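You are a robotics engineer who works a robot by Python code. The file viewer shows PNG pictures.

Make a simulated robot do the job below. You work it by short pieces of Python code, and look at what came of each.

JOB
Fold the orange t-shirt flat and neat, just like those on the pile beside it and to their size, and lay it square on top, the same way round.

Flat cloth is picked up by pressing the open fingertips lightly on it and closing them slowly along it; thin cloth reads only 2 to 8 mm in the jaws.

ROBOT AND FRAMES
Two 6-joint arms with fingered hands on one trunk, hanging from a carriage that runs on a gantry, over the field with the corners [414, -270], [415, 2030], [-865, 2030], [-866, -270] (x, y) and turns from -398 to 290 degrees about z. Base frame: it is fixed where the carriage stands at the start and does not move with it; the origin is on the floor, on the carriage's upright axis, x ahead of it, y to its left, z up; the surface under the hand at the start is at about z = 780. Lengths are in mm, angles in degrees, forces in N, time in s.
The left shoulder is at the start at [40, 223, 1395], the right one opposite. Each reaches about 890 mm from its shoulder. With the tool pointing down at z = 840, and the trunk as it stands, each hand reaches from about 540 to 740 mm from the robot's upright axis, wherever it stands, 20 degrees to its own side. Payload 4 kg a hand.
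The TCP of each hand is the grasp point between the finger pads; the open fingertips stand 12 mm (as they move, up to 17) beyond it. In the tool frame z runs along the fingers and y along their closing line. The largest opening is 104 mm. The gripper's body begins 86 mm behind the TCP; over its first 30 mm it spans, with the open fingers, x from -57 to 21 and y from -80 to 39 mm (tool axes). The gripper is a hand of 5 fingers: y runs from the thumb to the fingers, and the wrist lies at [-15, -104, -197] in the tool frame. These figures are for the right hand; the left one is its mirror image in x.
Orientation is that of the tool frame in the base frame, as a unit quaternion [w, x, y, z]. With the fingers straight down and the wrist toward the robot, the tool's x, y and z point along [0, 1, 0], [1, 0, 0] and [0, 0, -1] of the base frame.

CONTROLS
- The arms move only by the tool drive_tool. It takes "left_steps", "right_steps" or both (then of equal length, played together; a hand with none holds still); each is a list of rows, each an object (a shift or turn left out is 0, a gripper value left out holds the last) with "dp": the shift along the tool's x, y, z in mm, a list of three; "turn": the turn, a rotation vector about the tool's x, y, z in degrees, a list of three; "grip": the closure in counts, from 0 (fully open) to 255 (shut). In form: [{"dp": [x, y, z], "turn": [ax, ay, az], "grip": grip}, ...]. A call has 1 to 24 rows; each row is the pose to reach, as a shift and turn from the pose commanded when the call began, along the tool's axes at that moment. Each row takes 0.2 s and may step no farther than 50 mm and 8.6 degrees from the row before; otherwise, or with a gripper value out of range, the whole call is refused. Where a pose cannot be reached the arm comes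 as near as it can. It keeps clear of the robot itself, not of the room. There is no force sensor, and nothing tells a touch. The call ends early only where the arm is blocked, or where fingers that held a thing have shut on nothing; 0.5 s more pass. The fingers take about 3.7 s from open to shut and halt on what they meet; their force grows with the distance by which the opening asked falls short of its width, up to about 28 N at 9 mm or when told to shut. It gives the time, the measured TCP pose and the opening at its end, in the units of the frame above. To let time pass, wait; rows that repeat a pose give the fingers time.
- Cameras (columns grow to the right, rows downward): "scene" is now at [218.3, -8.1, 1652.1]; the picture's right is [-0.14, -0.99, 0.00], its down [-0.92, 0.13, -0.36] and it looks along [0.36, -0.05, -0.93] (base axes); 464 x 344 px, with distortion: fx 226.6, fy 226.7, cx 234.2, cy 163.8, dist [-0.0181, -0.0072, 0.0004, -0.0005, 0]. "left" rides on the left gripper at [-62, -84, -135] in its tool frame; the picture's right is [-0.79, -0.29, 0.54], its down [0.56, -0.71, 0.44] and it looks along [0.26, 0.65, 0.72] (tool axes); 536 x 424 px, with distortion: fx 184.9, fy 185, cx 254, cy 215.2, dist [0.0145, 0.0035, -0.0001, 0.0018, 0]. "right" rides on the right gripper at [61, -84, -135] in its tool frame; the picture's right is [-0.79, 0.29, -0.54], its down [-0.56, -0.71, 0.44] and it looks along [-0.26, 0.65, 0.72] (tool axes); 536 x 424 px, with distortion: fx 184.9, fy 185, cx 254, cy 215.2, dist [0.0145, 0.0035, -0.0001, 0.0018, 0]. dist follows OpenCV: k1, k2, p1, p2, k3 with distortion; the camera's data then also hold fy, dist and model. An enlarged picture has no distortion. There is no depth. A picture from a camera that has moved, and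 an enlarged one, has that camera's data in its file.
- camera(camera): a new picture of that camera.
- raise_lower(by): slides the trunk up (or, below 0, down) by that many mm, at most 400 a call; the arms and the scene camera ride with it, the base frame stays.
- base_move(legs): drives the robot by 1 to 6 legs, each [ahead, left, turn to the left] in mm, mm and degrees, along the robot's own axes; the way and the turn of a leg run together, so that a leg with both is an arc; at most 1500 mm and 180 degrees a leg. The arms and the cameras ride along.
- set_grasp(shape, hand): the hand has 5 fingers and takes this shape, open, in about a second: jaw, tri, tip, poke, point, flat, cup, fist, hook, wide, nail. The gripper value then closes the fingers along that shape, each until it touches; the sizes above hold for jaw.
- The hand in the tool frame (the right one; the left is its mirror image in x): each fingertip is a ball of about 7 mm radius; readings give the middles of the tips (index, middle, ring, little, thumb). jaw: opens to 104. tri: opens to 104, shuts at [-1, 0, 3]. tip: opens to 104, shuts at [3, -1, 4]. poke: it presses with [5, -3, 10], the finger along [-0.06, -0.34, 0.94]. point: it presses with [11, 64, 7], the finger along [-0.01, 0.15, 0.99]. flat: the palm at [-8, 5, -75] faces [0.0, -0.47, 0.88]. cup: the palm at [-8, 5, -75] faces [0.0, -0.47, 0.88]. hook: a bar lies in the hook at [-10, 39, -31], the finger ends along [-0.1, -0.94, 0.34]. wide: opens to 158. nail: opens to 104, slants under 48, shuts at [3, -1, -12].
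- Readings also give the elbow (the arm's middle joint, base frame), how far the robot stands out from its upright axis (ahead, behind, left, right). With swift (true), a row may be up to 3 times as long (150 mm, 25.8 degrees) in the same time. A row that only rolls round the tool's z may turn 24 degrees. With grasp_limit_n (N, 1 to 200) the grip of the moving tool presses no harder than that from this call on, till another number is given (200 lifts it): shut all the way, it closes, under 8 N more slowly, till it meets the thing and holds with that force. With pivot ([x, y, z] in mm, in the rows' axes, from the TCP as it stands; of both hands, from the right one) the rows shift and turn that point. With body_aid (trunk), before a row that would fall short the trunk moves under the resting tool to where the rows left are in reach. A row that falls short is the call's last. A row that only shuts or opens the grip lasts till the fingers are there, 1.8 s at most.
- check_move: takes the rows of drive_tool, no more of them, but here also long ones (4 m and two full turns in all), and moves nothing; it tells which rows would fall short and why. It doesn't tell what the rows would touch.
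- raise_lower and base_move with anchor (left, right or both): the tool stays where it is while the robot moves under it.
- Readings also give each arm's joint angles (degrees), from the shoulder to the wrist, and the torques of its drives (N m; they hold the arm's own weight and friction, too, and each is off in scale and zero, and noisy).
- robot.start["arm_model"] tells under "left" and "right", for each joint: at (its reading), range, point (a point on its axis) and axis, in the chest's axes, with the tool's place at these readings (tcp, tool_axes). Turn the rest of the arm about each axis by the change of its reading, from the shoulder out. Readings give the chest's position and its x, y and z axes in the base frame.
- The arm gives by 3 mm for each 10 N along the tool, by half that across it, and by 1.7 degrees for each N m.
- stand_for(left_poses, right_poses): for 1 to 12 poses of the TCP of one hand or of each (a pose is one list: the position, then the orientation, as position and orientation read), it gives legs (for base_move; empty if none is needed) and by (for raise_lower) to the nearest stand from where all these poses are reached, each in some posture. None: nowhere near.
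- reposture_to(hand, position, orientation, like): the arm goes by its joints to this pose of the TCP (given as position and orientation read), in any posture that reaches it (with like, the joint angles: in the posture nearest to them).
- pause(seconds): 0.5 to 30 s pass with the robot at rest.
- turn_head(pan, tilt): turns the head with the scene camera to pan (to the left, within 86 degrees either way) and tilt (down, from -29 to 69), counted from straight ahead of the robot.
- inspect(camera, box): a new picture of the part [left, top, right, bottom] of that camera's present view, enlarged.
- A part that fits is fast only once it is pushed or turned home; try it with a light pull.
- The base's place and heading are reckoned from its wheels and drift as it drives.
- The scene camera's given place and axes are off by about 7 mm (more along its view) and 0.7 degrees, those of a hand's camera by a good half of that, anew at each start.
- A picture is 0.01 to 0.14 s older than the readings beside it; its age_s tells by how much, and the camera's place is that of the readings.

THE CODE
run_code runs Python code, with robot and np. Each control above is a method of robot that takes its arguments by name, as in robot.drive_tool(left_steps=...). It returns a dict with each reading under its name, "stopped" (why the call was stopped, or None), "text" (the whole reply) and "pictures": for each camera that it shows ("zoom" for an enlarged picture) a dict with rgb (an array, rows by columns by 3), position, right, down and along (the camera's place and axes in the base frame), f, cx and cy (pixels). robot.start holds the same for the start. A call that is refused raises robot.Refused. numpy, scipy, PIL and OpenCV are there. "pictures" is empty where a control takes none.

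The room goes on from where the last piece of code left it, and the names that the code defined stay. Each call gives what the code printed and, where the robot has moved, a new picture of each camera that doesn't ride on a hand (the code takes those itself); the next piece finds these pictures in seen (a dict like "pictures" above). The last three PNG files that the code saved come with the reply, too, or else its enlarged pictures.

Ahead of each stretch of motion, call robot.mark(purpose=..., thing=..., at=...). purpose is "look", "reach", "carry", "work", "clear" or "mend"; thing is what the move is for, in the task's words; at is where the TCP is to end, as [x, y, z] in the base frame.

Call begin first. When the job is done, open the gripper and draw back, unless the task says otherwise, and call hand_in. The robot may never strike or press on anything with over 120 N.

Request:
begin()

```text
The code runs in /workdir/runs/start0.
time: 0.0
left_position: [593.3, 204.9, 1061.1]
left_orientation: [0.0, 0.707, 0.707, 0.0]
left_finger_gap: 103.6
left_shape: jaw
left_fingertips: [[-10.9, 57.7, 3.1], [10.5, 59.2, 3.9], [31.6, 58.6, -0.1], [55.1, 55.1, -18.2], [0.3, -58.8, 1.8]]
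left_joint angles: [26.9, -11.4, 0.0, 98.0, -11.3, -87.8, -1.6]
left_joint torques: [17.37, -2.9, -3.04, 6.82, -0.78, 0.65, 0.21]
left_elbow: [220.0, 155.0, 1108.0]
right_position: [433.5, -305.7, 1092.9]
right_orientation: [-0.001, 0.708, 0.706, -0.001]
right_finger_gap: 103.6
right_shape: jaw
right_fingertips: [[10.8, 57.5, 2.9], [-10.3, 58.7, 4.5], [-31.2, 59.8, 0.2], [-53.9, 55.0, -18.1], [0.6, -58.9, 1.7]]
right_joint angles: [5.8, 52.4, 0.0, 124.7, -136.9, 82.6, -152.8]
right_joint torques: [8.82, 10.1, -0.13, 4.15, 0.39, -0.71, 0.0]
right_elbow: [91.0, -496.0, 1189.0]
trunk travel left (down, up): [-648.0, 152.0]
robot x, y, heading: [3.9, 1.7, 0.1]
stands out: [670.0, 90.0, 290.0, 580.0]
chest position: [0.0, -0.0, 1394.5]
chest axes: [[1.0, 0.0, 0.0], [0.0, 1.0, 0.0], [0.0, 0.0, 1.0]]
head pan, tilt: [-7.9, 68.8]
at 0 s; pictures: scene
```

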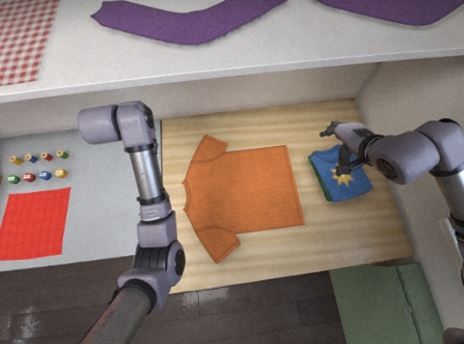

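```python
print(robot.start.keys())
s=robot.start
print({k:v for k,v in s['pictures']['scene'].items() if k!='rgb'})
print(s['arm_model'])
from PIL import Image
r=robot.inspect(camera='scene',box=[160,100,400,290])
z1=r['pictures']['zoom'];print({k:v for k,v in z1.items() if k!='rgb'}, z1['rgb'].shape)
r=robot.inspect(camera='scene',box=[295,130,385,210])
z2=r['pictures']['zoom']
Image.fromarray(z1['rgb']).save('a.png');Image.fromarray(z2['rgb']).save('b.png')
r=robot.camera(camera='right');print(r['text'])
pr=r['pictures']['right']
Image.fromarray(pr['rgb']).save('c.png')
```

```text
dict_keys(['stopped', 'text', 'time', 'left_position', 'left_orientation', 'left_finger_gap', 'left_shape', 'left_fingertips', 'left_joint angles', 'left_joint torques', 'left_elbow', 'right_position', 'right_orientation', 'right_finger_gap', 'right_shape', 'right_fingertips', 'right_joint angles', 'right_joint torques', 'right_elbow', 'trunk travel left (down, up)', 'robot x, y, heading', 'stands out', 'chest position', 'chest axes', 'head pan, tilt', 'pictures', 'arm_model'])
{'position': array([ 218.3,   -8.1, 1652.1]), 'right': array([-0.1372, -0.9905,  0.    ]), 'down': array([-0.9232,  0.1279, -0.3624]), 'along': array([ 0.3589, -0.0497, -0.932 ]), 'f': 226.6, 'cx': 234.2, 'cy': 163.8, 'fy': 226.7, 'dist': array([-0.0181, -0.0072,  0.0004, -0.0005,  0.    ]), 'model': 'radial', 'age_s': 0.021}
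{'left': {'at': [26.92, -11.45, 0.0, 98.03, -11.3, -87.83, -1.56], 'range': [[-66.0, 170.0], [-23.0, 147.0], [0.0, 0.0], [2.0, 144.0], [-164.0, 164.0], [-115.0, 115.0], [-172.0, 172.0]], 'point': [[40.0, 152.4, 0.0], [40.0, 223.0, 0.0], [85.8, 202.5, -90.2], [219.7, 154.7, -287.0], [317.9, 151.5, -254.9], [488.9, 219.8, -136.1], [522.0, 219.9, -180.0]], 'axis': [[0.0, -1.0, 0.0], [0.8916, 0.0, 0.4528], [0.0, 0.0, 0.0], [-0.0899, -0.9801, 0.177], [-0.8209, -0.0277, -0.5705], [0.0224, -0.9996, 0.0164], [-0.6013, -0.0004, 0.799]], 'slides': [False, False, False, False, False, False, False], 'tcp': [593.2, 204.9, -333.4], 'tool_axes': [[-0.0007, 1.0, 0.0], [1.0, 0.0007, -0.0006], [-0.0006, 0.0, -1.0]]}, 'right': {'at': [5.76, 52.4, 0.0, 124.65, -136.94, 82.62, -152.84], 'range': [[-66.0, 170.0], [-23.0, 147.0], [0.0, 0.0], [2.0, 144.0], [-164.0, 164.0], [-115.0, 115.0], [-172.0, 172.0]], 'point': [[40.0, -152.3, 0.0], [40.0, -223.0, 0.0], [46.3, -304.8, -62.7], [91.2, -495.6, -205.9], [187.3, -470.8, -177.0], [329.2, -320.5, -104.3], [362.2, -320.6, -148.2]], 'axis': [[0.0, -1.0, 0.0], [-0.995, 0.0, -0.1003], [0.0, 0.0, 0.0], [-0.0795, -0.6101, 0.7883], [0.7837, 0.4505, 0.4277], [-0.3625, 0.8908, -0.274], [0.6009, -0.0013, -0.7993]], 'slides': [False, False, False, False, False, False, False], 'tcp': [433.5, -305.7, -301.6], 'tool_axes': [[0.0026, 1.0, 0.0004], [1.0, -0.0026, -0.0011], [-0.0011, 0.0004, -1.0]]}}
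{'position': array([ 218.3,   -8.1, 1652.1]), 'right': array([-0.1372, -0.9905,  0.    ]), 'down': array([-0.9232,  0.1279, -0.3624]), 'along': array([ 0.3589, -0.0497, -0.932 ]), 'f': 407.2, 'cx': 146.6, 'cy': 116.3, 'age_s': 0.021} (348, 464, 3)
taken
at 0 s; pictures: a.png, b.png, c.png
```

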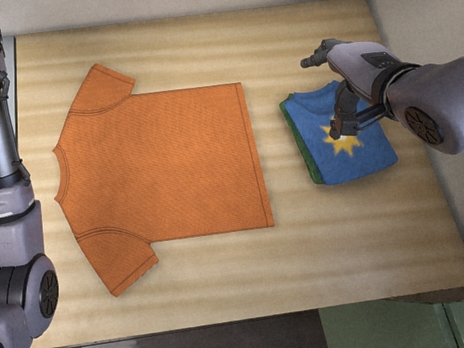

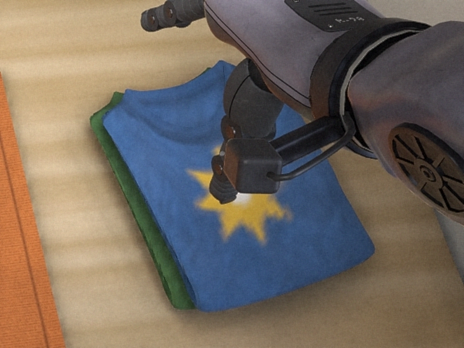

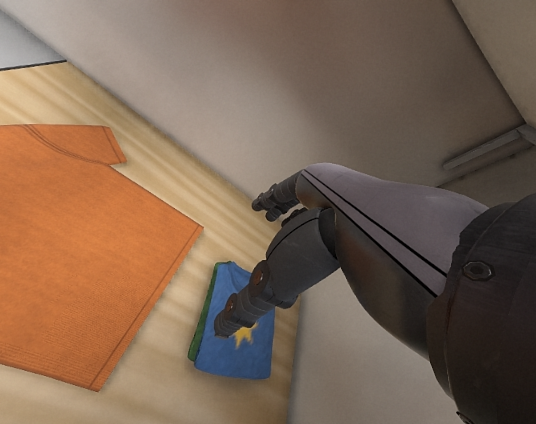

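```python
import cv2
from scipy.spatial.transform import Rotation as R
def proj(p,P):
    P=np.asarray(P,float); d=P-p['position']
    x=d@p['right'];y=d@p['down'];z=d@p['along']
    x=x/z;y=y/z
    if 'dist' in p and p['dist'] is not None:
        k1,k2,p1,p2,k3=p['dist'];r2=x*x+y*y
        f=1+k1*r2+k2*r2*r2+k3*r2**3
        x,y=x*f+2*p1*x*y+p2*(r2+2*x*x), y*f+p1*(r2+2*y*y)+2*p2*x*y
    return np.stack([p['f']*x+p['cx'],p.get('fy',p['f'])*y+p['cy']],-1),z
def ray(p,u,v):
    K=np.array([[p['f'],0,p['cx']],[0,p.get('fy',p['f']),p['cy']],[0,0,1]])
    D=np.array(p['dist']) if 'dist' in p else np.zeros(5)
    x,y=cv2.undistortPoints(np.array([[[u,v]]],float),K,D)[0,0]
    d=x*p['right']+y*p['down']+p['along'];return d/np.linalg.norm(d)
def unp(p,u,v,z):
    d=ray(p,u,v);o=p['position'];return o+d*(z-o[2])/d[2]
def tri(obs):
    A=np.zeros((3,3));b=np.zeros(3)
    for p,u,v in obs:
        d=ray(p,u,v);M=np.eye(3)-np.outer(d,d);A+=M;b+=M@p['position']
    X=np.linalg.solve(A,b)
    return X,[float(np.linalg.norm(np.cross(X-p['position'],ray(p,u,v)))) for p,u,v in obs]
def top(p,z,xr,yr,s=1.5,grid=50,name=None):
    # image: up=+x, left=+y
    H=int((xr[1]-xr[0])*s);W=int((yr[1]-yr[0])*s)
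    X=xr[1]-np.arange(H)/s;Y=yr[1]-np.arange(W)/s
    XX,YY=np.meshgrid(X,Y,indexing='ij')
    uv,d=proj(p,np.stack([XX,YY,np.full_like(XX,z)],-1))
    uv[d<=0]=-100
    im=cv2.remap(np.ascontiguousarray(p['rgb']),uv[...,0].astype('f4'),uv[...,1].astype('f4'),cv2.INTER_CUBIC)
    if grid:
        ov=im.copy()
        for x in range(int(np.ceil(xr[0]/grid)*grid),int(xr[1])+1,grid):
            r_=int((xr[1]-x)*s);cv2.line(ov,(0,r_),(W,r_),(255,255,255),1);cv2.putText(im,str(x),(2,r_-2),0,0.4,(0,0,0),1);cv2.putText(ov,str(x),(2,r_-2),0,0.4,(0,0,0),1)
        for y in range(int(np.ceil(yr[0]/grid)*grid),int(yr[1])+1,grid):
            c=int((yr[1]-y)*s);cv2.line(ov,(c,0),(c,H),(255,255,255),1);cv2.putText(im,str(y),(c+2,12),0,0.4,(0,0,0),1);cv2.putText(ov,str(y),(c+2,12),0,0.4,(0,0,0),1)
        im=cv2.addWeighted(im,0.7,ov,0.3,0)
    if name: Image.fromarray(im).save(name)
    return im
ps0=robot.start['pictures']['scene']
top(z1,780,(230,950),(-650,350),1.1,name='a.png')
pl=robot.camera(camera='left')['pictures']['left']
Image.fromarray(pl['rgb']).resize((1072,848)).save('b.png')
top(pr,780,(230,950),(-650,350),1.1,name='c.png');
```

```text
at 0 s; pictures: a.png, b.png, c.png
```

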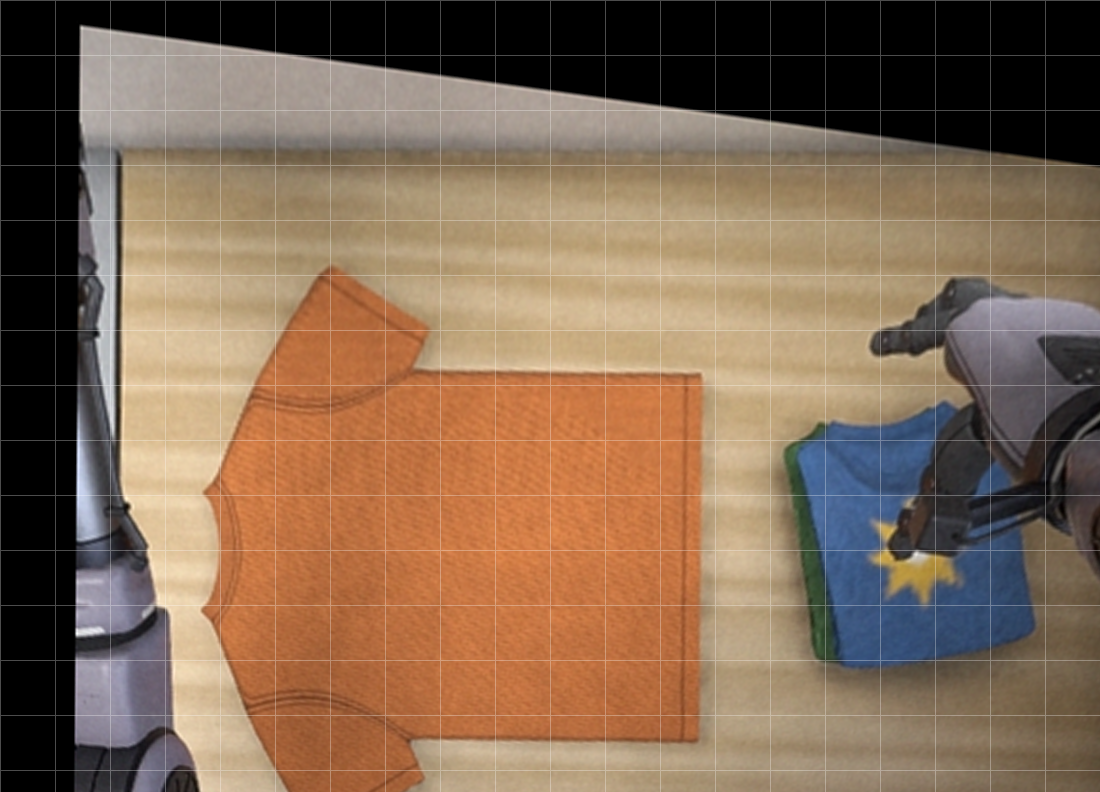

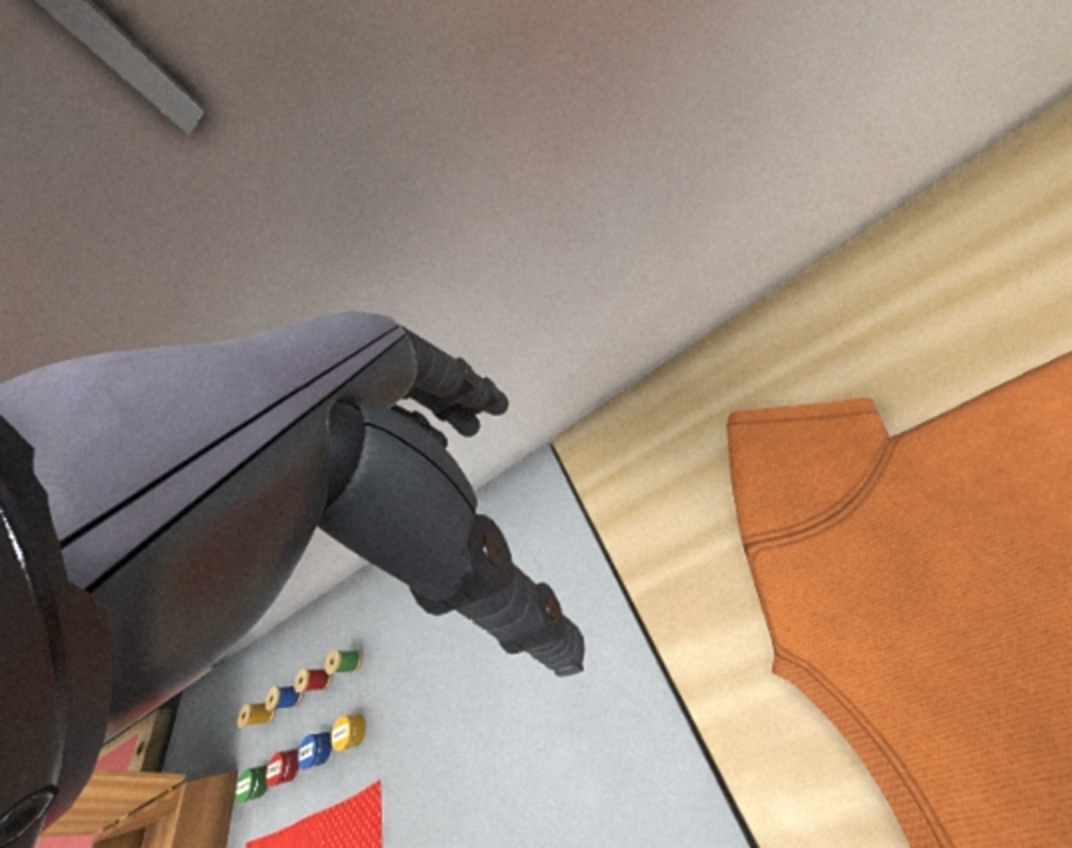

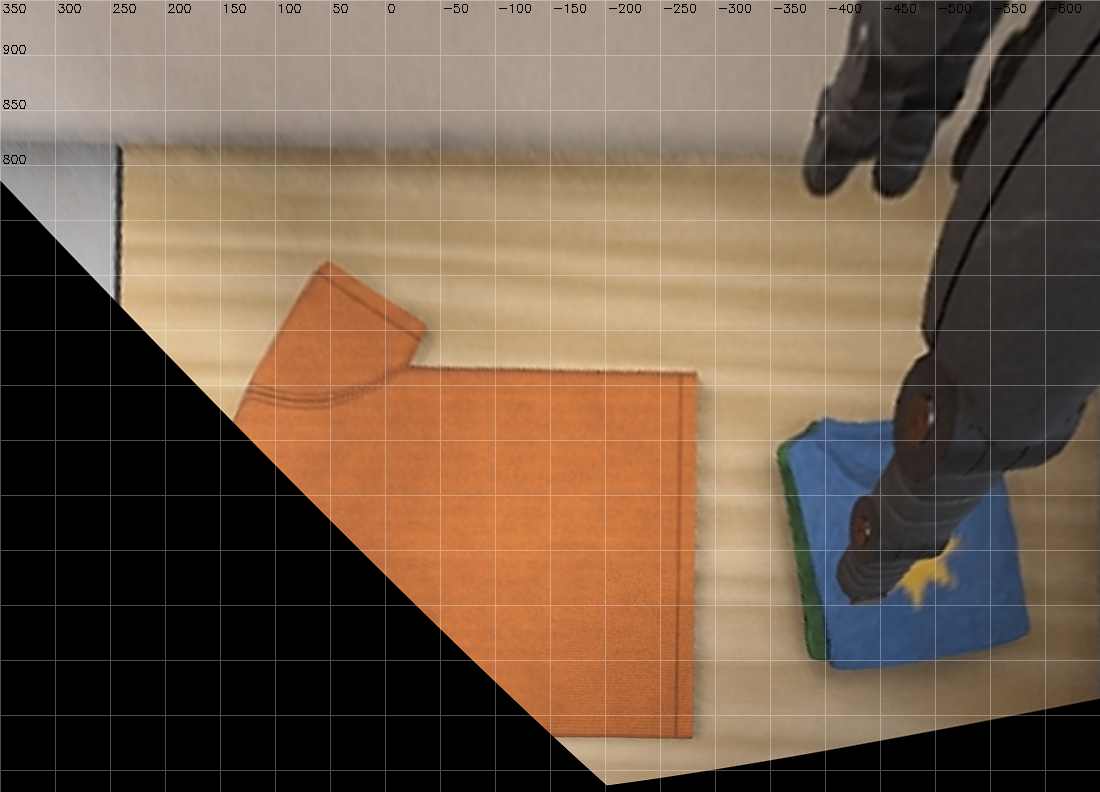

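```python
z3=robot.inspect(camera='right',box=[170,250,300,390])['pictures']['zoom']
Image.fromarray(z3['rgb']).resize((z3['rgb'].shape[1]*2,z3['rgb'].shape[0]*2),Image.LANCZOS).save('a.png')
Image.fromarray(ps0['rgb']).resize((464*3,344*3),Image.LANCZOS).save('b.png')
top(ps0,780,(50,900),(-750,350),1.1,name='c.png');print(z3['rgb'].shape)
```

```text
(421, 536, 3)
at 0 s; pictures: a.png, b.png, c.png
```

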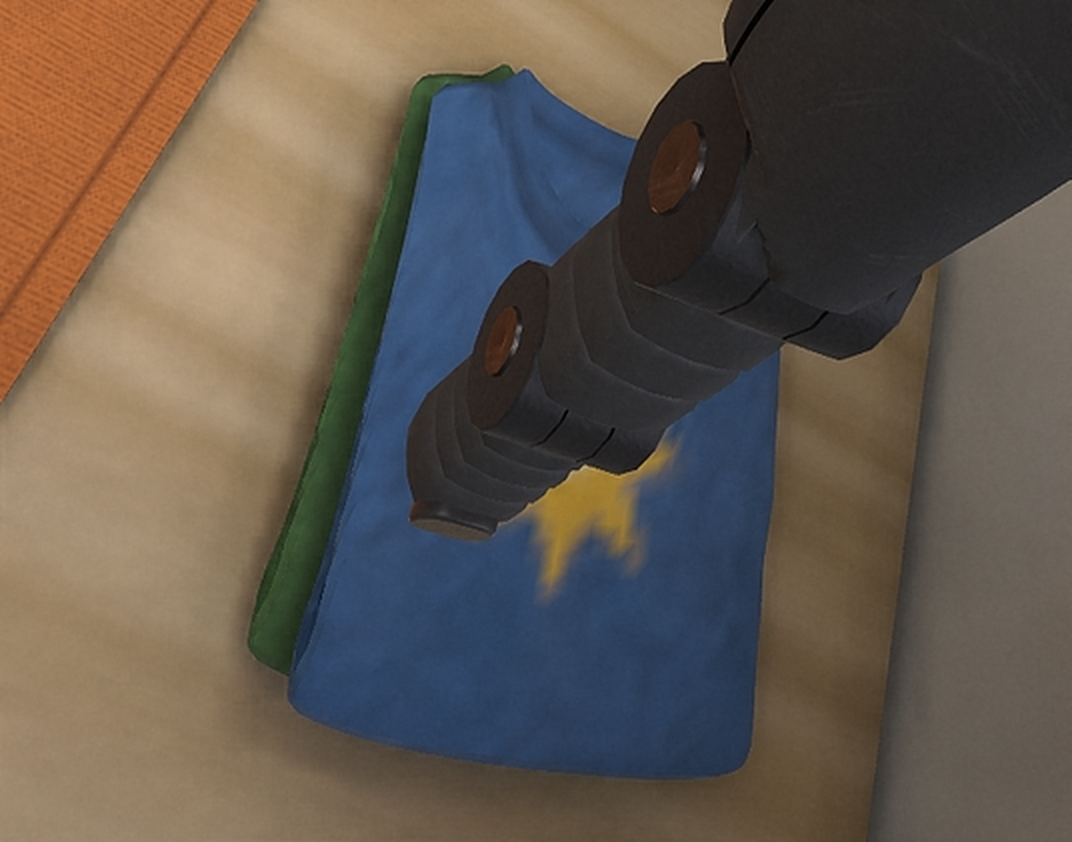

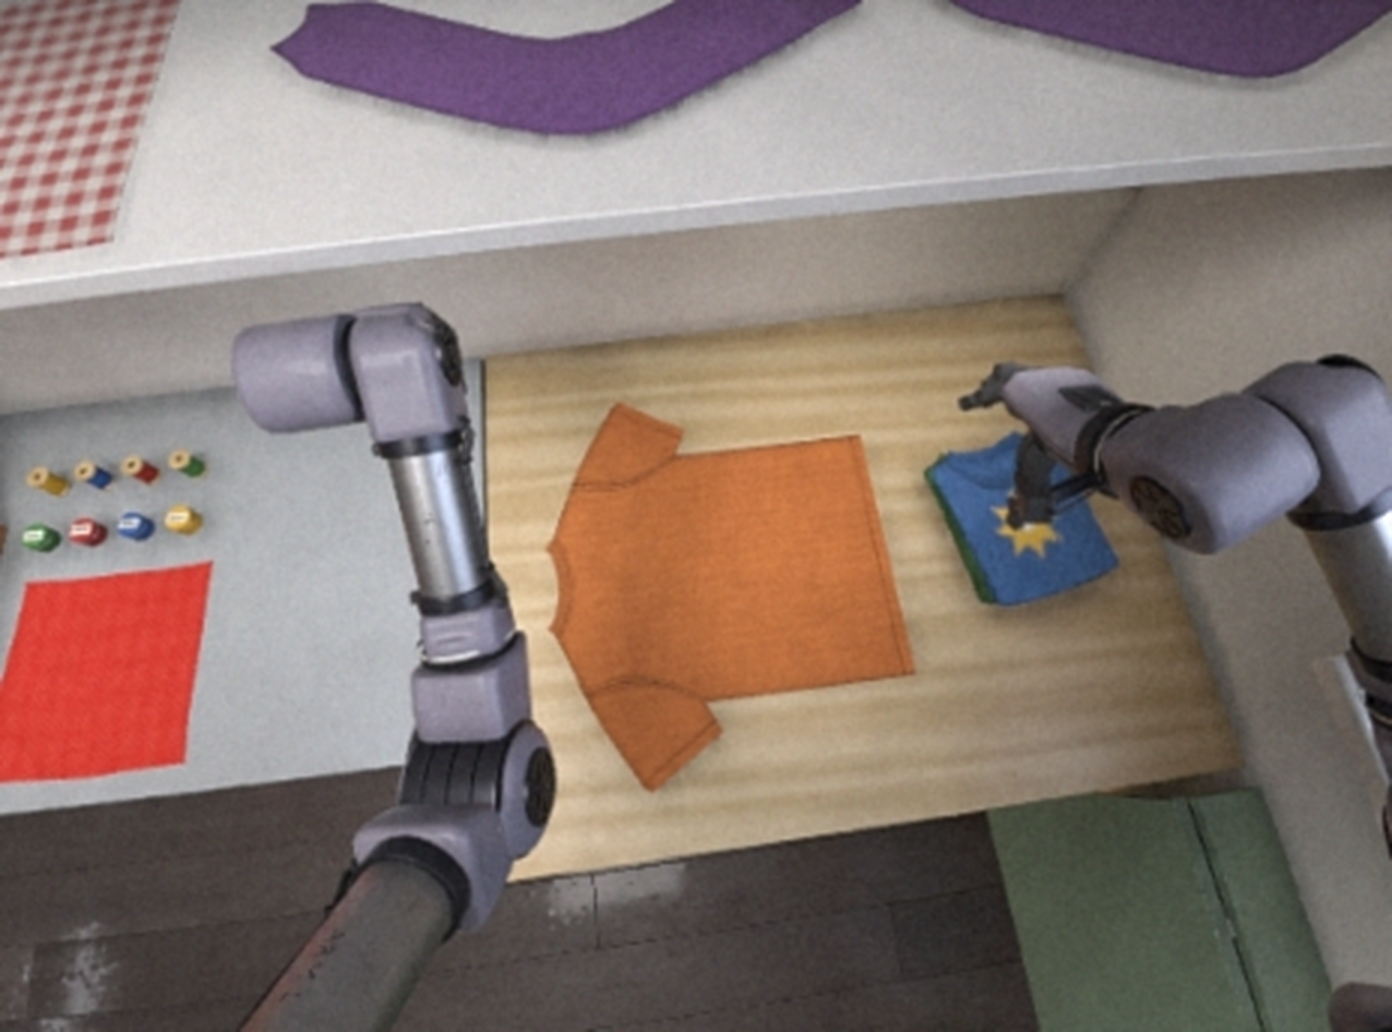

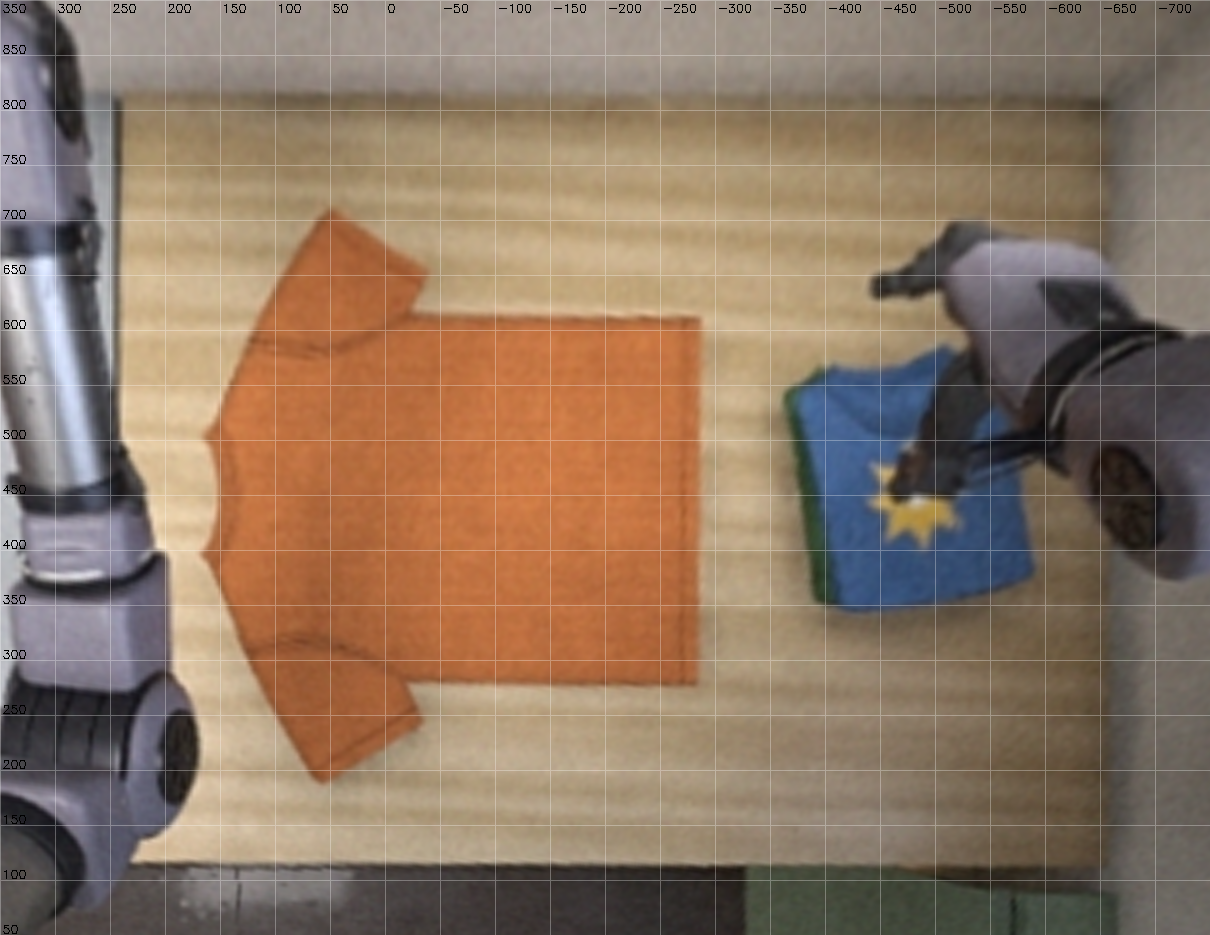

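```python
def onx(p,u,v,x):
    d=ray(p,u,v);o=p['position'];return o+d*(x-o[0])/d[0]
def ony(p,u,v,y):
    d=ray(p,u,v);o=p['position'];return o+d*(y-o[1])/d[1]
for uv in [(452,2),(490,62),(528,122),(445,168),(525,132),(440,186),(534,147)]:
    print(uv,onx(pr,*uv,812).round(),ony(pr,*uv,-660).round())
for uv in [(97,65),(20,2)]: print(uv,onx(pl,*uv,812).round())
for uv in [(0,102),(230,77),(463,55),(0,94),(230,69),(463,47)]:
    print(uv,[unp(ps0,*uv,z).round() for z in (1250,1300,1350,1400)])
im=(np.clip((pr['rgb']/255.)**0.6,0,1)*255).astype('u1')
Image.fromarray(im).resize((1072,848),Image.LANCZOS).save('a.png')
z4=robot.inspect(camera='scene',box=[364,150,464,344])['pictures']['zoom']
Image.fromarray(z4['rgb']).resize((928,696),Image.LANCZOS).save('b.png')
```

```text
(452, 2) [ 812. -366. 1311.] [1927. -660. 1511.]
(490, 62) [ 812. -476. 1312.] [1179. -660. 1379.]
(528, 122) [ 812. -611. 1311.] [ 873. -660. 1322.]
(445, 168) [ 812. -625. 1201.] [ 854. -660. 1199.]
(525, 132) [ 812. -628. 1304.] [ 850. -660. 1310.]
(440, 186) [ 812. -667. 1175.] [ 804. -660. 1176.]
(534, 147) [ 812. -668. 1303.] [ 803. -660. 1301.]
(97, 65) [ 812.  242. 1213.]
(20, 2) [ 812.  246. 1266.]
(0, 102) [array([ 589.,  462., 1250.]), array([ 543.,  404., 1300.]), array([ 497.,  345., 1350.]), array([ 451.,  287., 1400.])]
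(230, 77) [array([ 581.,  -49., 1250.]), array([ 536.,  -44., 1300.]), array([ 491.,  -39., 1350.]), array([ 446.,  -34., 1400.])]
(463, 55) [array([ 581., -627., 1250.]), array([ 535., -550., 1300.]), array([ 490., -473., 1350.]), array([ 445., -396., 1400.])]
(0, 94) [array([ 612.,  468., 1250.]), array([ 563.,  409., 1300.]), array([ 514.,  350., 1350.]), array([ 465.,  291., 1400.])]
(230, 69) [array([ 604.,  -52., 1250.]), array([ 556.,  -47., 1300.]), array([ 508.,  -41., 1350.]), array([ 460.,  -36., 1400.])]
(463, 47) [array([ 606., -642., 1250.]), array([ 558., -563., 1300.]), array([ 510., -484., 1350.]), array([ 461., -406., 1400.])]
at 0 s; pictures: a.png, b.png
```

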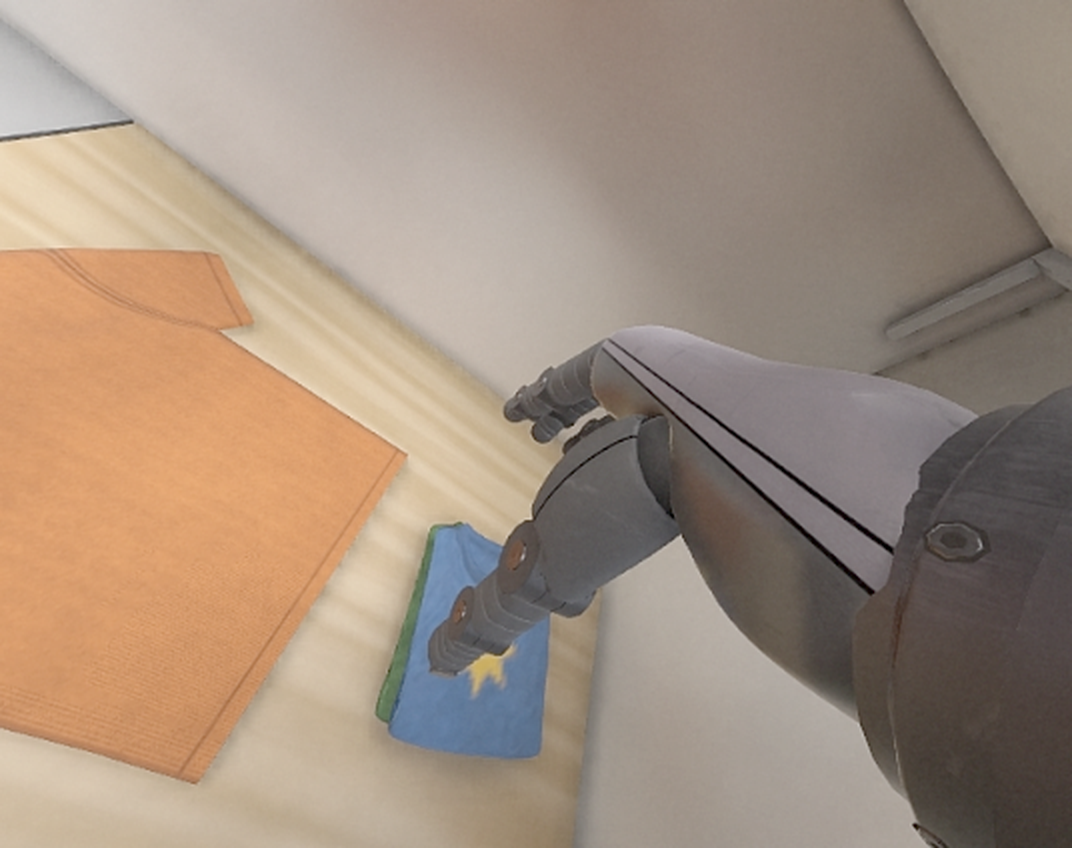

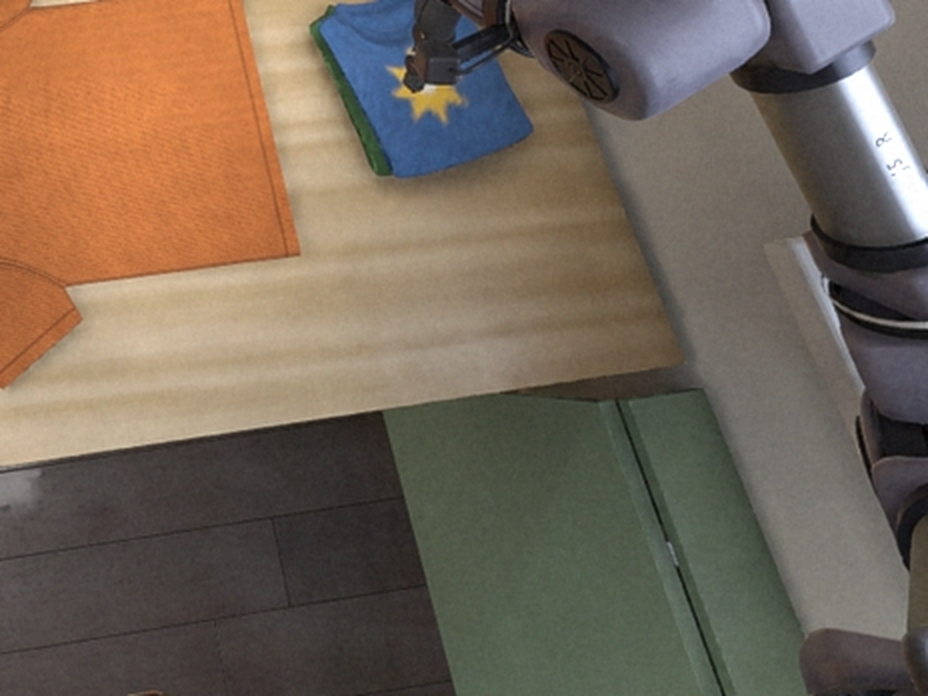

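```python
def zoom(cam,box): return robot.inspect(camera=cam,box=box)['pictures']['zoom']
def save(p,name,k=2):
    im=p['rgb'] if isinstance(p,dict) else p
    Image.fromarray(im).resize((int(im.shape[1]*k),int(im.shape[0]*k)),Image.LANCZOS).save(name)
z5=zoom('left',[340,180,536,424]);save(z5,'a.png')
z6=zoom('scene',[300,135,380,205]);save(z6,'b.png')
z7=zoom('scene',[170,125,315,270]);save(z7,'c.png',2.5)
```

```text
at 0 s; pictures: a.png, b.png, c.png
```

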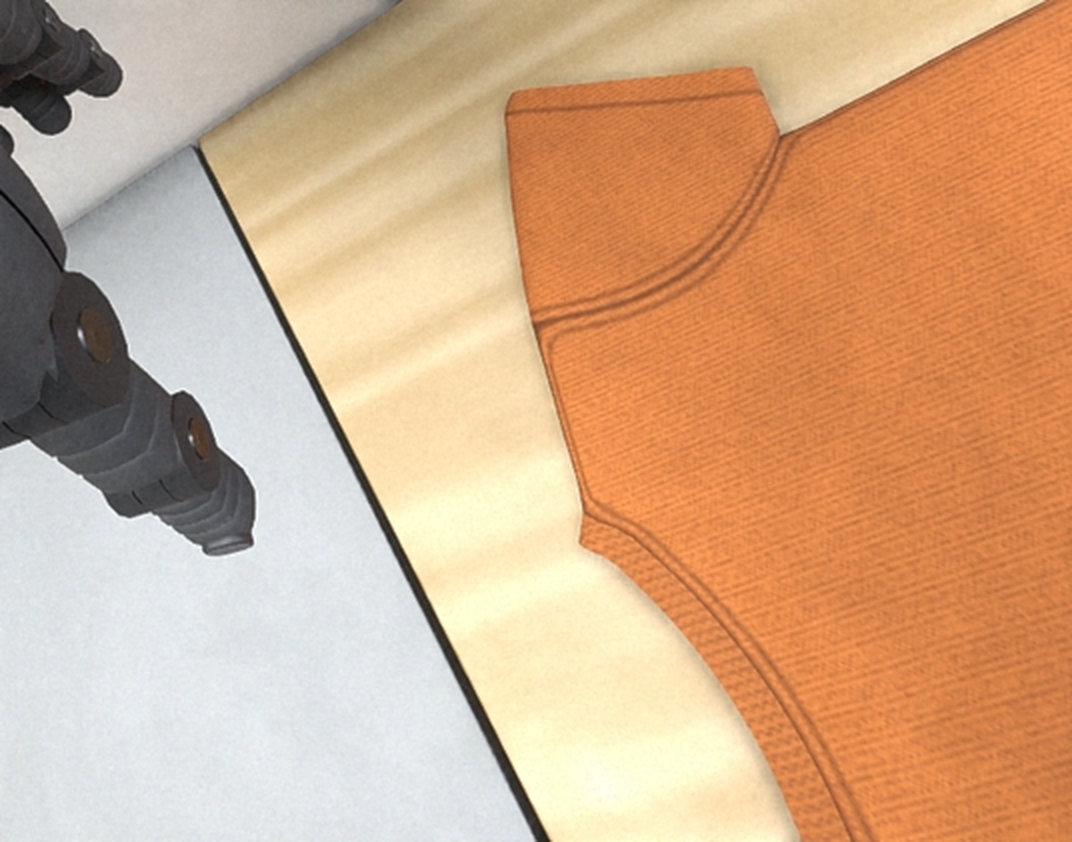

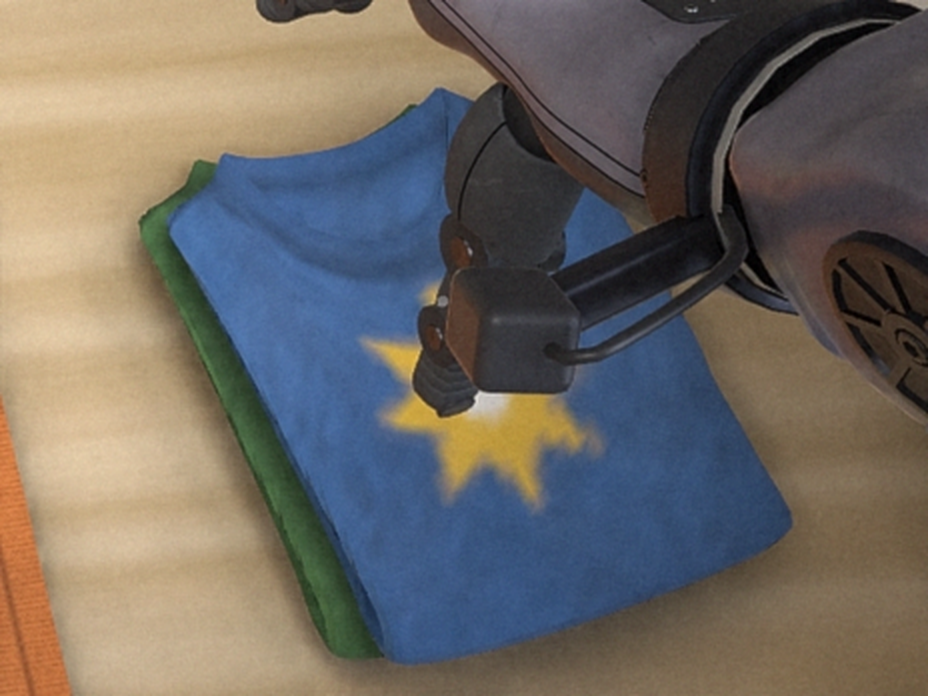

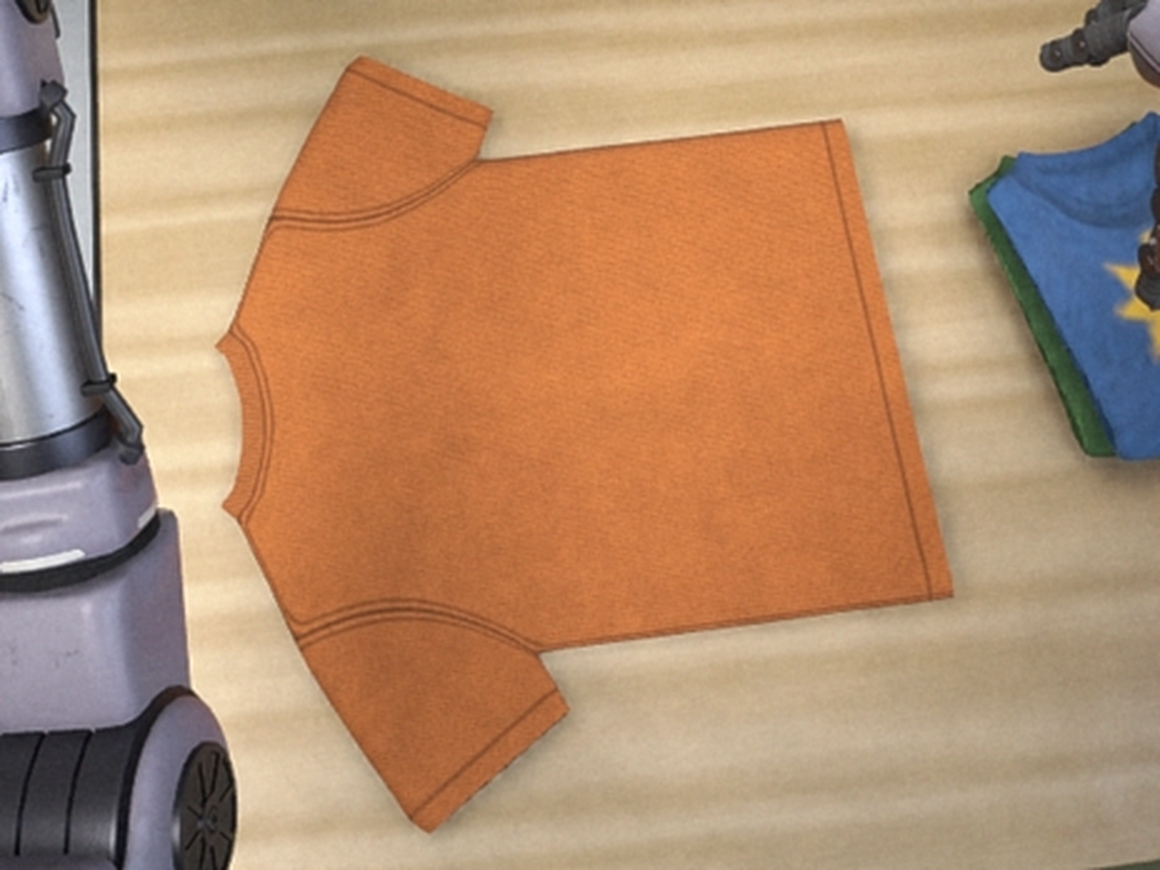

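```python
np.set_printoptions(precision=1,suppress=True,linewidth=150)
def px(u,v,k): return ((u+0.5)/k-0.5,(v+0.5)/k-0.5)
S={'slvF_top':(360,56),'slvF_bot':(493,110),'pitF':(479,160),'hemF':(841,119),'hemN':(954,597),'pitN':(541,652),'slvN_bot':(569,711),'slvN_top':(430,833),'shN':(299,647),'colN':(222,505),'colF':(216,346),'shF':(270,216)}
for k,v in S.items(): print(k,unp(z7,*px(*v,2.5),782))
L={'slvF_top':(510,92),'slvF_bot':(752,67),'pitF':(780,135),'colF':(579,544),'shF':(533,325)}
for k,v in L.items(): print('L',k,unp(z5,*px(*v,2),782),tri([(z5,*px(*v,2)),(z7,*px(*S[k],2.5))]))
Rr={'slvF_top':(218,253),'slvF_bot':(253,323),'pitF':(219,330),'hemF':(407,454),'hemN':(199,784)}
for k,v in Rr.items(): print('R',k,unp(pr,*px(*v,2),782),tri([(pr,*px(*v,2)),(z7,*px(*S[k],2.5))]))
for k in ['slvF_top','slvF_bot','pitF']: print('LR',k,tri([(pr,*px(*Rr[k],2)),(z5,*px(*L[k],2))]))
for n,a,b in [('bluecol',(223,154),(526,69)),('greencol',(198,160),(505,64)),('star',(537,510),(545,600)),('bl',(392,660),(295,712)),('br',(790,530),(745,770)),('tl',(170,222),(437,90)),('gtl',(139,218),(418,78))]:
    print(n,tri([(z6,*px(*a,2)),(z3,*px(*b,2))]))
```

```text
slvF_top [707.1  49.1 782. ]
slvF_bot [650.4 -41.2 782. ]
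pitF [612.9 -26.4 782. ]
hemF [ 609.2 -286.5  782. ]
hemN [ 274.9 -283.6  782. ]
pitN [277.7 -23.2 782. ]
slvN_bot [241.4 -35.2 782. ]
slvN_top [185.6  55.9 782. ]
shN [301.2 124.4 782. ]
colN [395.1 166.6 782. ]
colF [501.7 164.8 782. ]
shF [590.5 122.6 782. ]
L slvF_top [717.   47.1 782. ] (array([711.9,  48.5, 782.4]), [4.444850797745929, 4.444850797745888])
L slvF_bot [657.8 -45.7 782. ] (array([652.6, -42.2, 785.7]), [3.79553714922838, 3.795537149228307])
L pitF [621.9 -27.7 782. ] (array([619.9, -28.2, 775.4]), [4.039730164476897, 4.039730164477156])
L colF [507.4 163.  782. ] (array([506.5, 165.4, 769.6]), [1.9619722316851154, 1.961972231685111])
L shF [596.  120.5 782. ] (array([595.8, 122. , 774.2]), [2.611295798160676, 2.611295798160758])
R slvF_top [712.9  52.8 782. ] (array([704.9,  48.1, 789.2]), [1.7704180795042697, 1.7704180795044715])
R slvF_bot [652.2 -37.8 782. ] (array([647.2, -41. , 788.9]), [0.22419494668879353, 0.22419494668871146])
R pitF [618. -23. 782.] (array([611.3, -26.7, 789.8]), [1.8347492315186122, 1.8347492315185758])
R hemF [ 610.5 -282.   782. ] (array([ 601.1, -280.7,  799.1]), [0.4959997332027226, 0.49599973320300883])
R hemN [ 279.6 -280.7  782. ] (array([ 277. , -282.8,  778.3]), [2.6746648160573425, 2.6746648160573674])
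LR slvF_top (array([711.6,  49.3, 787.3]), [2.5042992468538783, 2.504299246853928])
LR slvF_bot (array([652. , -41.1, 788.3]), [3.55748806980521, 3.5574880698052382])
LR pitF (array([618.6, -25. , 785.5]), [2.462046970609116, 2.4620469706093844])
bluecol (array([ 543.9, -380.6,  836.5]), [0.9127189261770114, 0.9127189261769413])
greencol (array([ 548.9, -376.9,  820.8]), [0.9561447821889135, 0.9561447821889899])
star (array([ 394.3, -481.7,  790.9]), [2.4377695537372404, 2.437769553737416])
bl (array([ 341.7, -401.1,  807.2]), [0.8486143807609077, 0.8486143807609273])
br (array([ 373.7, -587.3,  780.6]), [0.9680226161786986, 0.9680226161788711])
tl (array([ 515.8, -349.5,  842.8]), [0.6871715298713286, 0.6871715298712185])
gtl (array([ 527.7, -347.9,  817.5]), [1.4558922824544582, 1.4558922824544454])
at 0 s; pictures: none, as the robot has not moved
```

```python
from scipy.optimize import least_squares
AM=robot.start['arm_model']
IDX=[0,1,3,4,5,6]
def rod(a,t):
    K=np.array([[0,-a[2],a[1]],[a[2],0,-a[0]],[-a[1],a[0],0]]);return np.eye(3)+np.sin(t)*K+(1-np.cos(t))*K@K
for h in AM:
    m=AM[h];m['_ax']=[np.array(a)/max(np.linalg.norm(a),1e-9) for a in m['axis']];m['_pt']=np.array(m['point'])
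def fk(h,q):
    m=AM[h];Rm=np.eye(3);t=np.zeros(3);pts=[];axs=[]
    for j,i in enumerate(IDX):
        a=m['_ax'][i];p=m['_pt'][i]
        pts.append(Rm@p+t);axs.append(Rm@a)
        Ri=rod(a,np.radians(q[j]-m['at'][i]))
        t=Rm@(p-Ri@p)+t;Rm=Rm@Ri
    return Rm@np.array(m['tcp'])+t,Rm@np.array(m['tool_axes']).T,np.array(pts),np.array(axs)
def Rz(d): return R.from_euler('z',d,degrees=True).as_matrix()
def Ry(d): return R.from_euler('y',d,degrees=True).as_matrix()
def Rx(d): return R.from_euler('x',d,degrees=True).as_matrix()
R0=np.array([[0,1,0],[1,0,0],[0,0,-1.]]).T
def ori(yaw=0,pitch=0,roll=0):
    # pitch>0: fingers point forward (away from wrist); roll>0: fingers point to the left
    return Rz(yaw)@Rx(roll)@Ry(-pitch)@R0
def ik(h,P,Rm,base,q0):
    # base=(x,y,heading,chest z)
    B=Rz(base[2]);Pc=B.T@(np.array(P,float)-[base[0],base[1],base[3]]);Rc=B.T@Rm
    rg=np.array([AM[h]['range'][i] for i in IDX]);q=np.array(q0,float)
    for it in range(60):
        p,r_,pts,axs=fk(h,q)
        e=np.r_[Pc-p,200*R.from_matrix(Rc@r_.T).as_rotvec()]
        if np.linalg.norm(e)<0.05:break
        J=np.vstack([np.cross(axs,p-pts).T,200*axs.T])
        dq=np.degrees(np.linalg.solve(J.T@J+25*np.eye(6),J.T@e));dq*=min(1,15/max(abs(dq).max(),1e-9))
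        q=np.clip(q+dq,rg[:,0],rg[:,1])
    marg=np.minimum(q-rg[:,0],rg[:,1]-q).min()
    return q,np.linalg.norm(e),marg,(pts@B.T+[base[0],base[1],base[3]])
def q6(r,h): return np.array(r[h+'_joint angles'])[IDX]
st=robot.start
qL0=q6(st,'left');qR0=q6(st,'right')
print(fk('right',qL0)[:2])
for cz in (1395,1300,1200,1100):
  for pitch in (0,25,-20):
    print(cz,pitch,[ (x,int(ik('left',(x,120,790),ori(0,pitch),(0,0,0,cz),qL0)[2]) if ik('left',(x,120,790),ori(0,pitch),(0,0,0,cz),qL0)[1]<1 else None) for x in range(200,901,50)])
```

```text
(array([ 593.2, -205.3, -333.8]), array([[ 0.,  1., -0.],
       [ 1., -0., -0.],
       [-0., -0., -1.]]))
1395 0 [(200, None), (250, None), (300, None), (350, None), (400, None), (450, 1), (500, 4), (550, 6), (600, 8), (650, 7), (700, None), (750, None), (800, None), (850, None), (900, None)]
1395 25 [(200, None), (250, 1), (300, None), (350, None), (400, None), (450, None), (500, 15), (550, 16), (600, 18), (650, 4), (700, None), (750, None), (800, None), (850, None), (900, None)]
1395 -20 [(200, None), (250, None), (300, None), (350, None), (400, 1), (450, 3), (500, 6), (550, 8), (600, None), (650, None), (700, None), (750, None), (800, None), (850, None), (900, None)]
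1300 0 [(200, None), (250, None), (300, None), (350, None), (400, None), (450, None), (500, None), (550, 1), (600, 4), (650, 7), (700, 9), (750, None), (800, None), (850, None), (900, None)]
1300 25 [(200, None), (250, None), (300, None), (350, None), (400, None), (450, None), (500, None), (550, 1), (600, 4), (650, 7), (700, 10), (750, 3), (800, None), (850, None), (900, None)]
1300 -20 [(200, None), (250, None), (300, None), (350, None), (400, None), (450, None), (500, 2), (550, 5), (600, 7), (650, 9), (700, None), (750, None), (800, None), (850, None), (900, None)]
1200 0 [(200, None), (250, None), (300, None), (350, None), (400, None), (450, None), (500, None), (550, None), (600, 1), (650, 4), (700, 7), (750, 9), (800, None), (850, None), (900, None)]
1200 25 [(200, None), (250, None), (300, None), (350, None), (400, None), (450, None), (500, None), (550, None), (600, None), (650, 1), (700, 5), (750, 7), (800, 12), (850, None), (900, None)]
1200 -20 [(200, None), (250, None), (300, None), (350, None), (400, None), (450, None), (500, None), (550, 1), (600, 5), (650, 7), (700, None), (750, None), (800, None), (850, None), (900, None)]
1100 0 [(200, None), (250, None), (300, None), (350, None), (400, None), (450, None), (500, None), (550, None), (600, None), (650, 2), (700, 5), (750, 8), (800, None), (850, None), (900, None)]
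1100 25 [(200, None), (250, None), (300, None), (350, None), (400, None), (450, None), (500, None), (550, None), (600, None), (650, None), (700, 1), (750, 5), (800, 8), (850, None), (900, None)]
1100 -20 [(200, None), (250, None), (300, None), (350, None), (400, None), (450, None), (500, None), (550, None), (600, 3), (650, 6), (700, 8), (750, None), (800, None), (850, None), (900, None)]
at 0 s; pictures: none, as the robot has not moved
```

```python
rng=np.random.default_rng(0)
def ik_all(h,P,Rm,base,n=14):
    rg=np.array([AM[h]['range'][i] for i in IDX]);out=[]
    for k in range(n):
        q0=rg[:,0]+rng.uniform(.1,.9,6)*(rg[:,1]-rg[:,0]);q0[0]=rng.uniform(-20,70);q0[1]=rng.uniform(0,70)
        q,e,m,pts=ik(h,P,Rm,base,q0)
        if e<0.5 and not any(abs(q-o[0]).max()<2 for o in out): out.append((q,m,pts))
    return out
import time
t=time.time()
for cz in (1395,1470,1540):
  for yaw in (0,-45,-90):
    for y in (100,300):
      row=[];qs=qL0.copy()
      for x in range(750,149,-50):
        q,e,m,_=ik('left',(x,y,790),ori(yaw,0),(0,0,0,cz),qs)
        if e<1: qs=q
        row.append('%3d'%m if e<1 else '  .')
      print(cz,yaw,y,' '.join(row[::-1]))
print(list(range(150,751,50)),time.time()-t)
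for x in (300,450,600): print(x,[(o[0].round(),round(o[1])) for o in ik_all('left',(x,120,790),ori(0),(0,0,0,1395),30)])
```

```text
1395 0 100   .   .   .   .   .   .   .   1   4   6   .   .   .
1395 0 300  13  20  28  28  28  27  27  26  26  26  21   .   .
1395 -45 100   0   1   2   4   5   7   9  11  12  13   .   .   .
1395 -45 300  16  24  32  37  42  40  38  36  34  26   .   .   .
1395 -90 100   6   7   9  10  12  13  14  15   .   .   .   .   .
1395 -90 300  28  35  34  30  27  25  26  30   .   .   .   .   .
1470 0 100   .   .   .   .   1   2   4   6   8   .   .   .   .
1470 0 300  21  27  27  27  27  26  26  26  25   .   .   .   .
1470 -45 100   7   7   8   8   9  11  12  13  14   .   .   .   .
1470 -45 300  25  32  39  39  38  37  35  34   .   .   .   .   .
1470 -90 100  11  11  12  13  14  15  16   .   .   .   .   .   .
1470 -90 300  36  41  38  35  34  35   .   .   .   .   .   .   .
1540 0 100  12  14  12  10  10  11  13   .   .   .   .   .   .
1540 0 300  26  26  26  26  26  26  25   .   .   .   .   .   .
1540 -45 100  11  11  11  12  12  13  14   .   .   .   .   .   .
1540 -45 300  35  39  38  37  36  35   .   .   .   .   .   .   .
1540 -90 100  14  14  15  15  16   .   .   .   .   .   .   .   .
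1540 -90 300   .   .   .   .  17   .   .   .   .   .   .   .   .
[150, 200, 250, 300, 350, 400, 450, 500, 550, 600, 650, 700, 750] 1.20389986038208
300 []
450 [(array([ -4., -21.,  83., -24., -42.,   4.]), 2)]
600 [(array([ 24., -15.,  46., -25., -35.,  18.]), 8)]
at 0 s; pictures: none, as the robot has not moved
```

```python
def path_margin(h,poses,base,q0):
    q=q0.copy();ms=[];el=[]
    for P,Rm in poses:
        q,e,m,pts=ik(h,P,Rm,base,q)
        ms.append(m if e<1 else -e);el.append(pts[2])
    return np.array(ms),np.array(el),q
qRn=np.array([20,0,70,20,-50,-10.]);qLn=np.array([20,0,70,-20,-50,10.])
def arc(x0,x1,y,yaw0=0,yaw1=0,n=5): return [((x0+(x1-x0)*(1-np.cos(t))/2,y,795+0.35*abs(x1-x0)*np.sin(t)),ori(yaw0+(yaw1-yaw0)*t/np.pi)) for t in np.linspace(0,np.pi,n)]
res=[]
for cz in (1300,1350,1395):
 for bx in (-50,0,50):
  for by in (-100,-115,-130):
   for hd in (0,):
    b=(bx,by,hd,cz)
    m=[path_margin('left',arc(700,370,38),b,qLn)[0].min(),path_margin('right',arc(600,465,-268),b,qRn)[0].min(),path_margin('left',arc(195,520,45),b,qLn)[0].min(),path_margin('right',arc(285,430,-268),b,qRn)[0].min()]
    print(b,np.round(m))
```

```text
(-50, -100, 0, 1300) [ -63.    6. -318.  -54.]
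(-50, -115, 0, 1300) [ -35.    4. -166.  -84.]
(-50, -130, 0, 1300) [ -24.    1. -116. -115.]
(0, -100, 0, 1300) [-105.    3. -271.  -80.]
(0, -115, 0, 1300) [ -75.    0. -173. -113.]
(0, -130, 0, 1300) [ -44.  -22. -125. -149.]
(50, -100, 0, 1300) [-154.   -5. -184. -100.]
(50, -115, 0, 1300) [-116.  -31. -255. -136.]
(50, -130, 0, 1300) [ -81.  -58. -148. -179.]
(-50, -100, 0, 1350) [ -52.    8. -133.  -18.]
(-50, -115, 0, 1350) [-50.   6. -98. -44.]
(-50, -130, 0, 1350) [-49.   4. -66. -70.]
(0, -100, 0, 1350) [ -68.    5. -154.  -39.]
(0, -115, 0, 1350) [ -41.    3. -116.  -66.]
(0, -130, 0, 1350) [-14.   1. -82. -93.]
(50, -100, 0, 1350) [-102.    3. -173.  -54.]
(50, -115, 0, 1350) [ -73.    0. -128.  -81.]
(50, -130, 0, 1350) [ -44.  -24.  -89. -109.]
(-50, -100, 0, 1395) [-76.  10. -85.   2.]
(-50, -115, 0, 1395) [-74.   8. -58. -11.]
(-50, -130, 0, 1395) [-73.   6. -31. -34.]
(0, -100, 0, 1395) [-38.   8. -99.  -6.]
(0, -115, 0, 1395) [-36.   5. -71. -30.]
(0, -130, 0, 1395) [-34.   3. -44. -54.]
(50, -100, 0, 1395) [ -64.    5. -112.  -20.]
(50, -115, 0, 1395) [-39.   3. -81. -44.]
(50, -130, 0, 1395) [-13.   1. -50. -68.]
at 0 s; pictures: none, as the robot has not moved
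```

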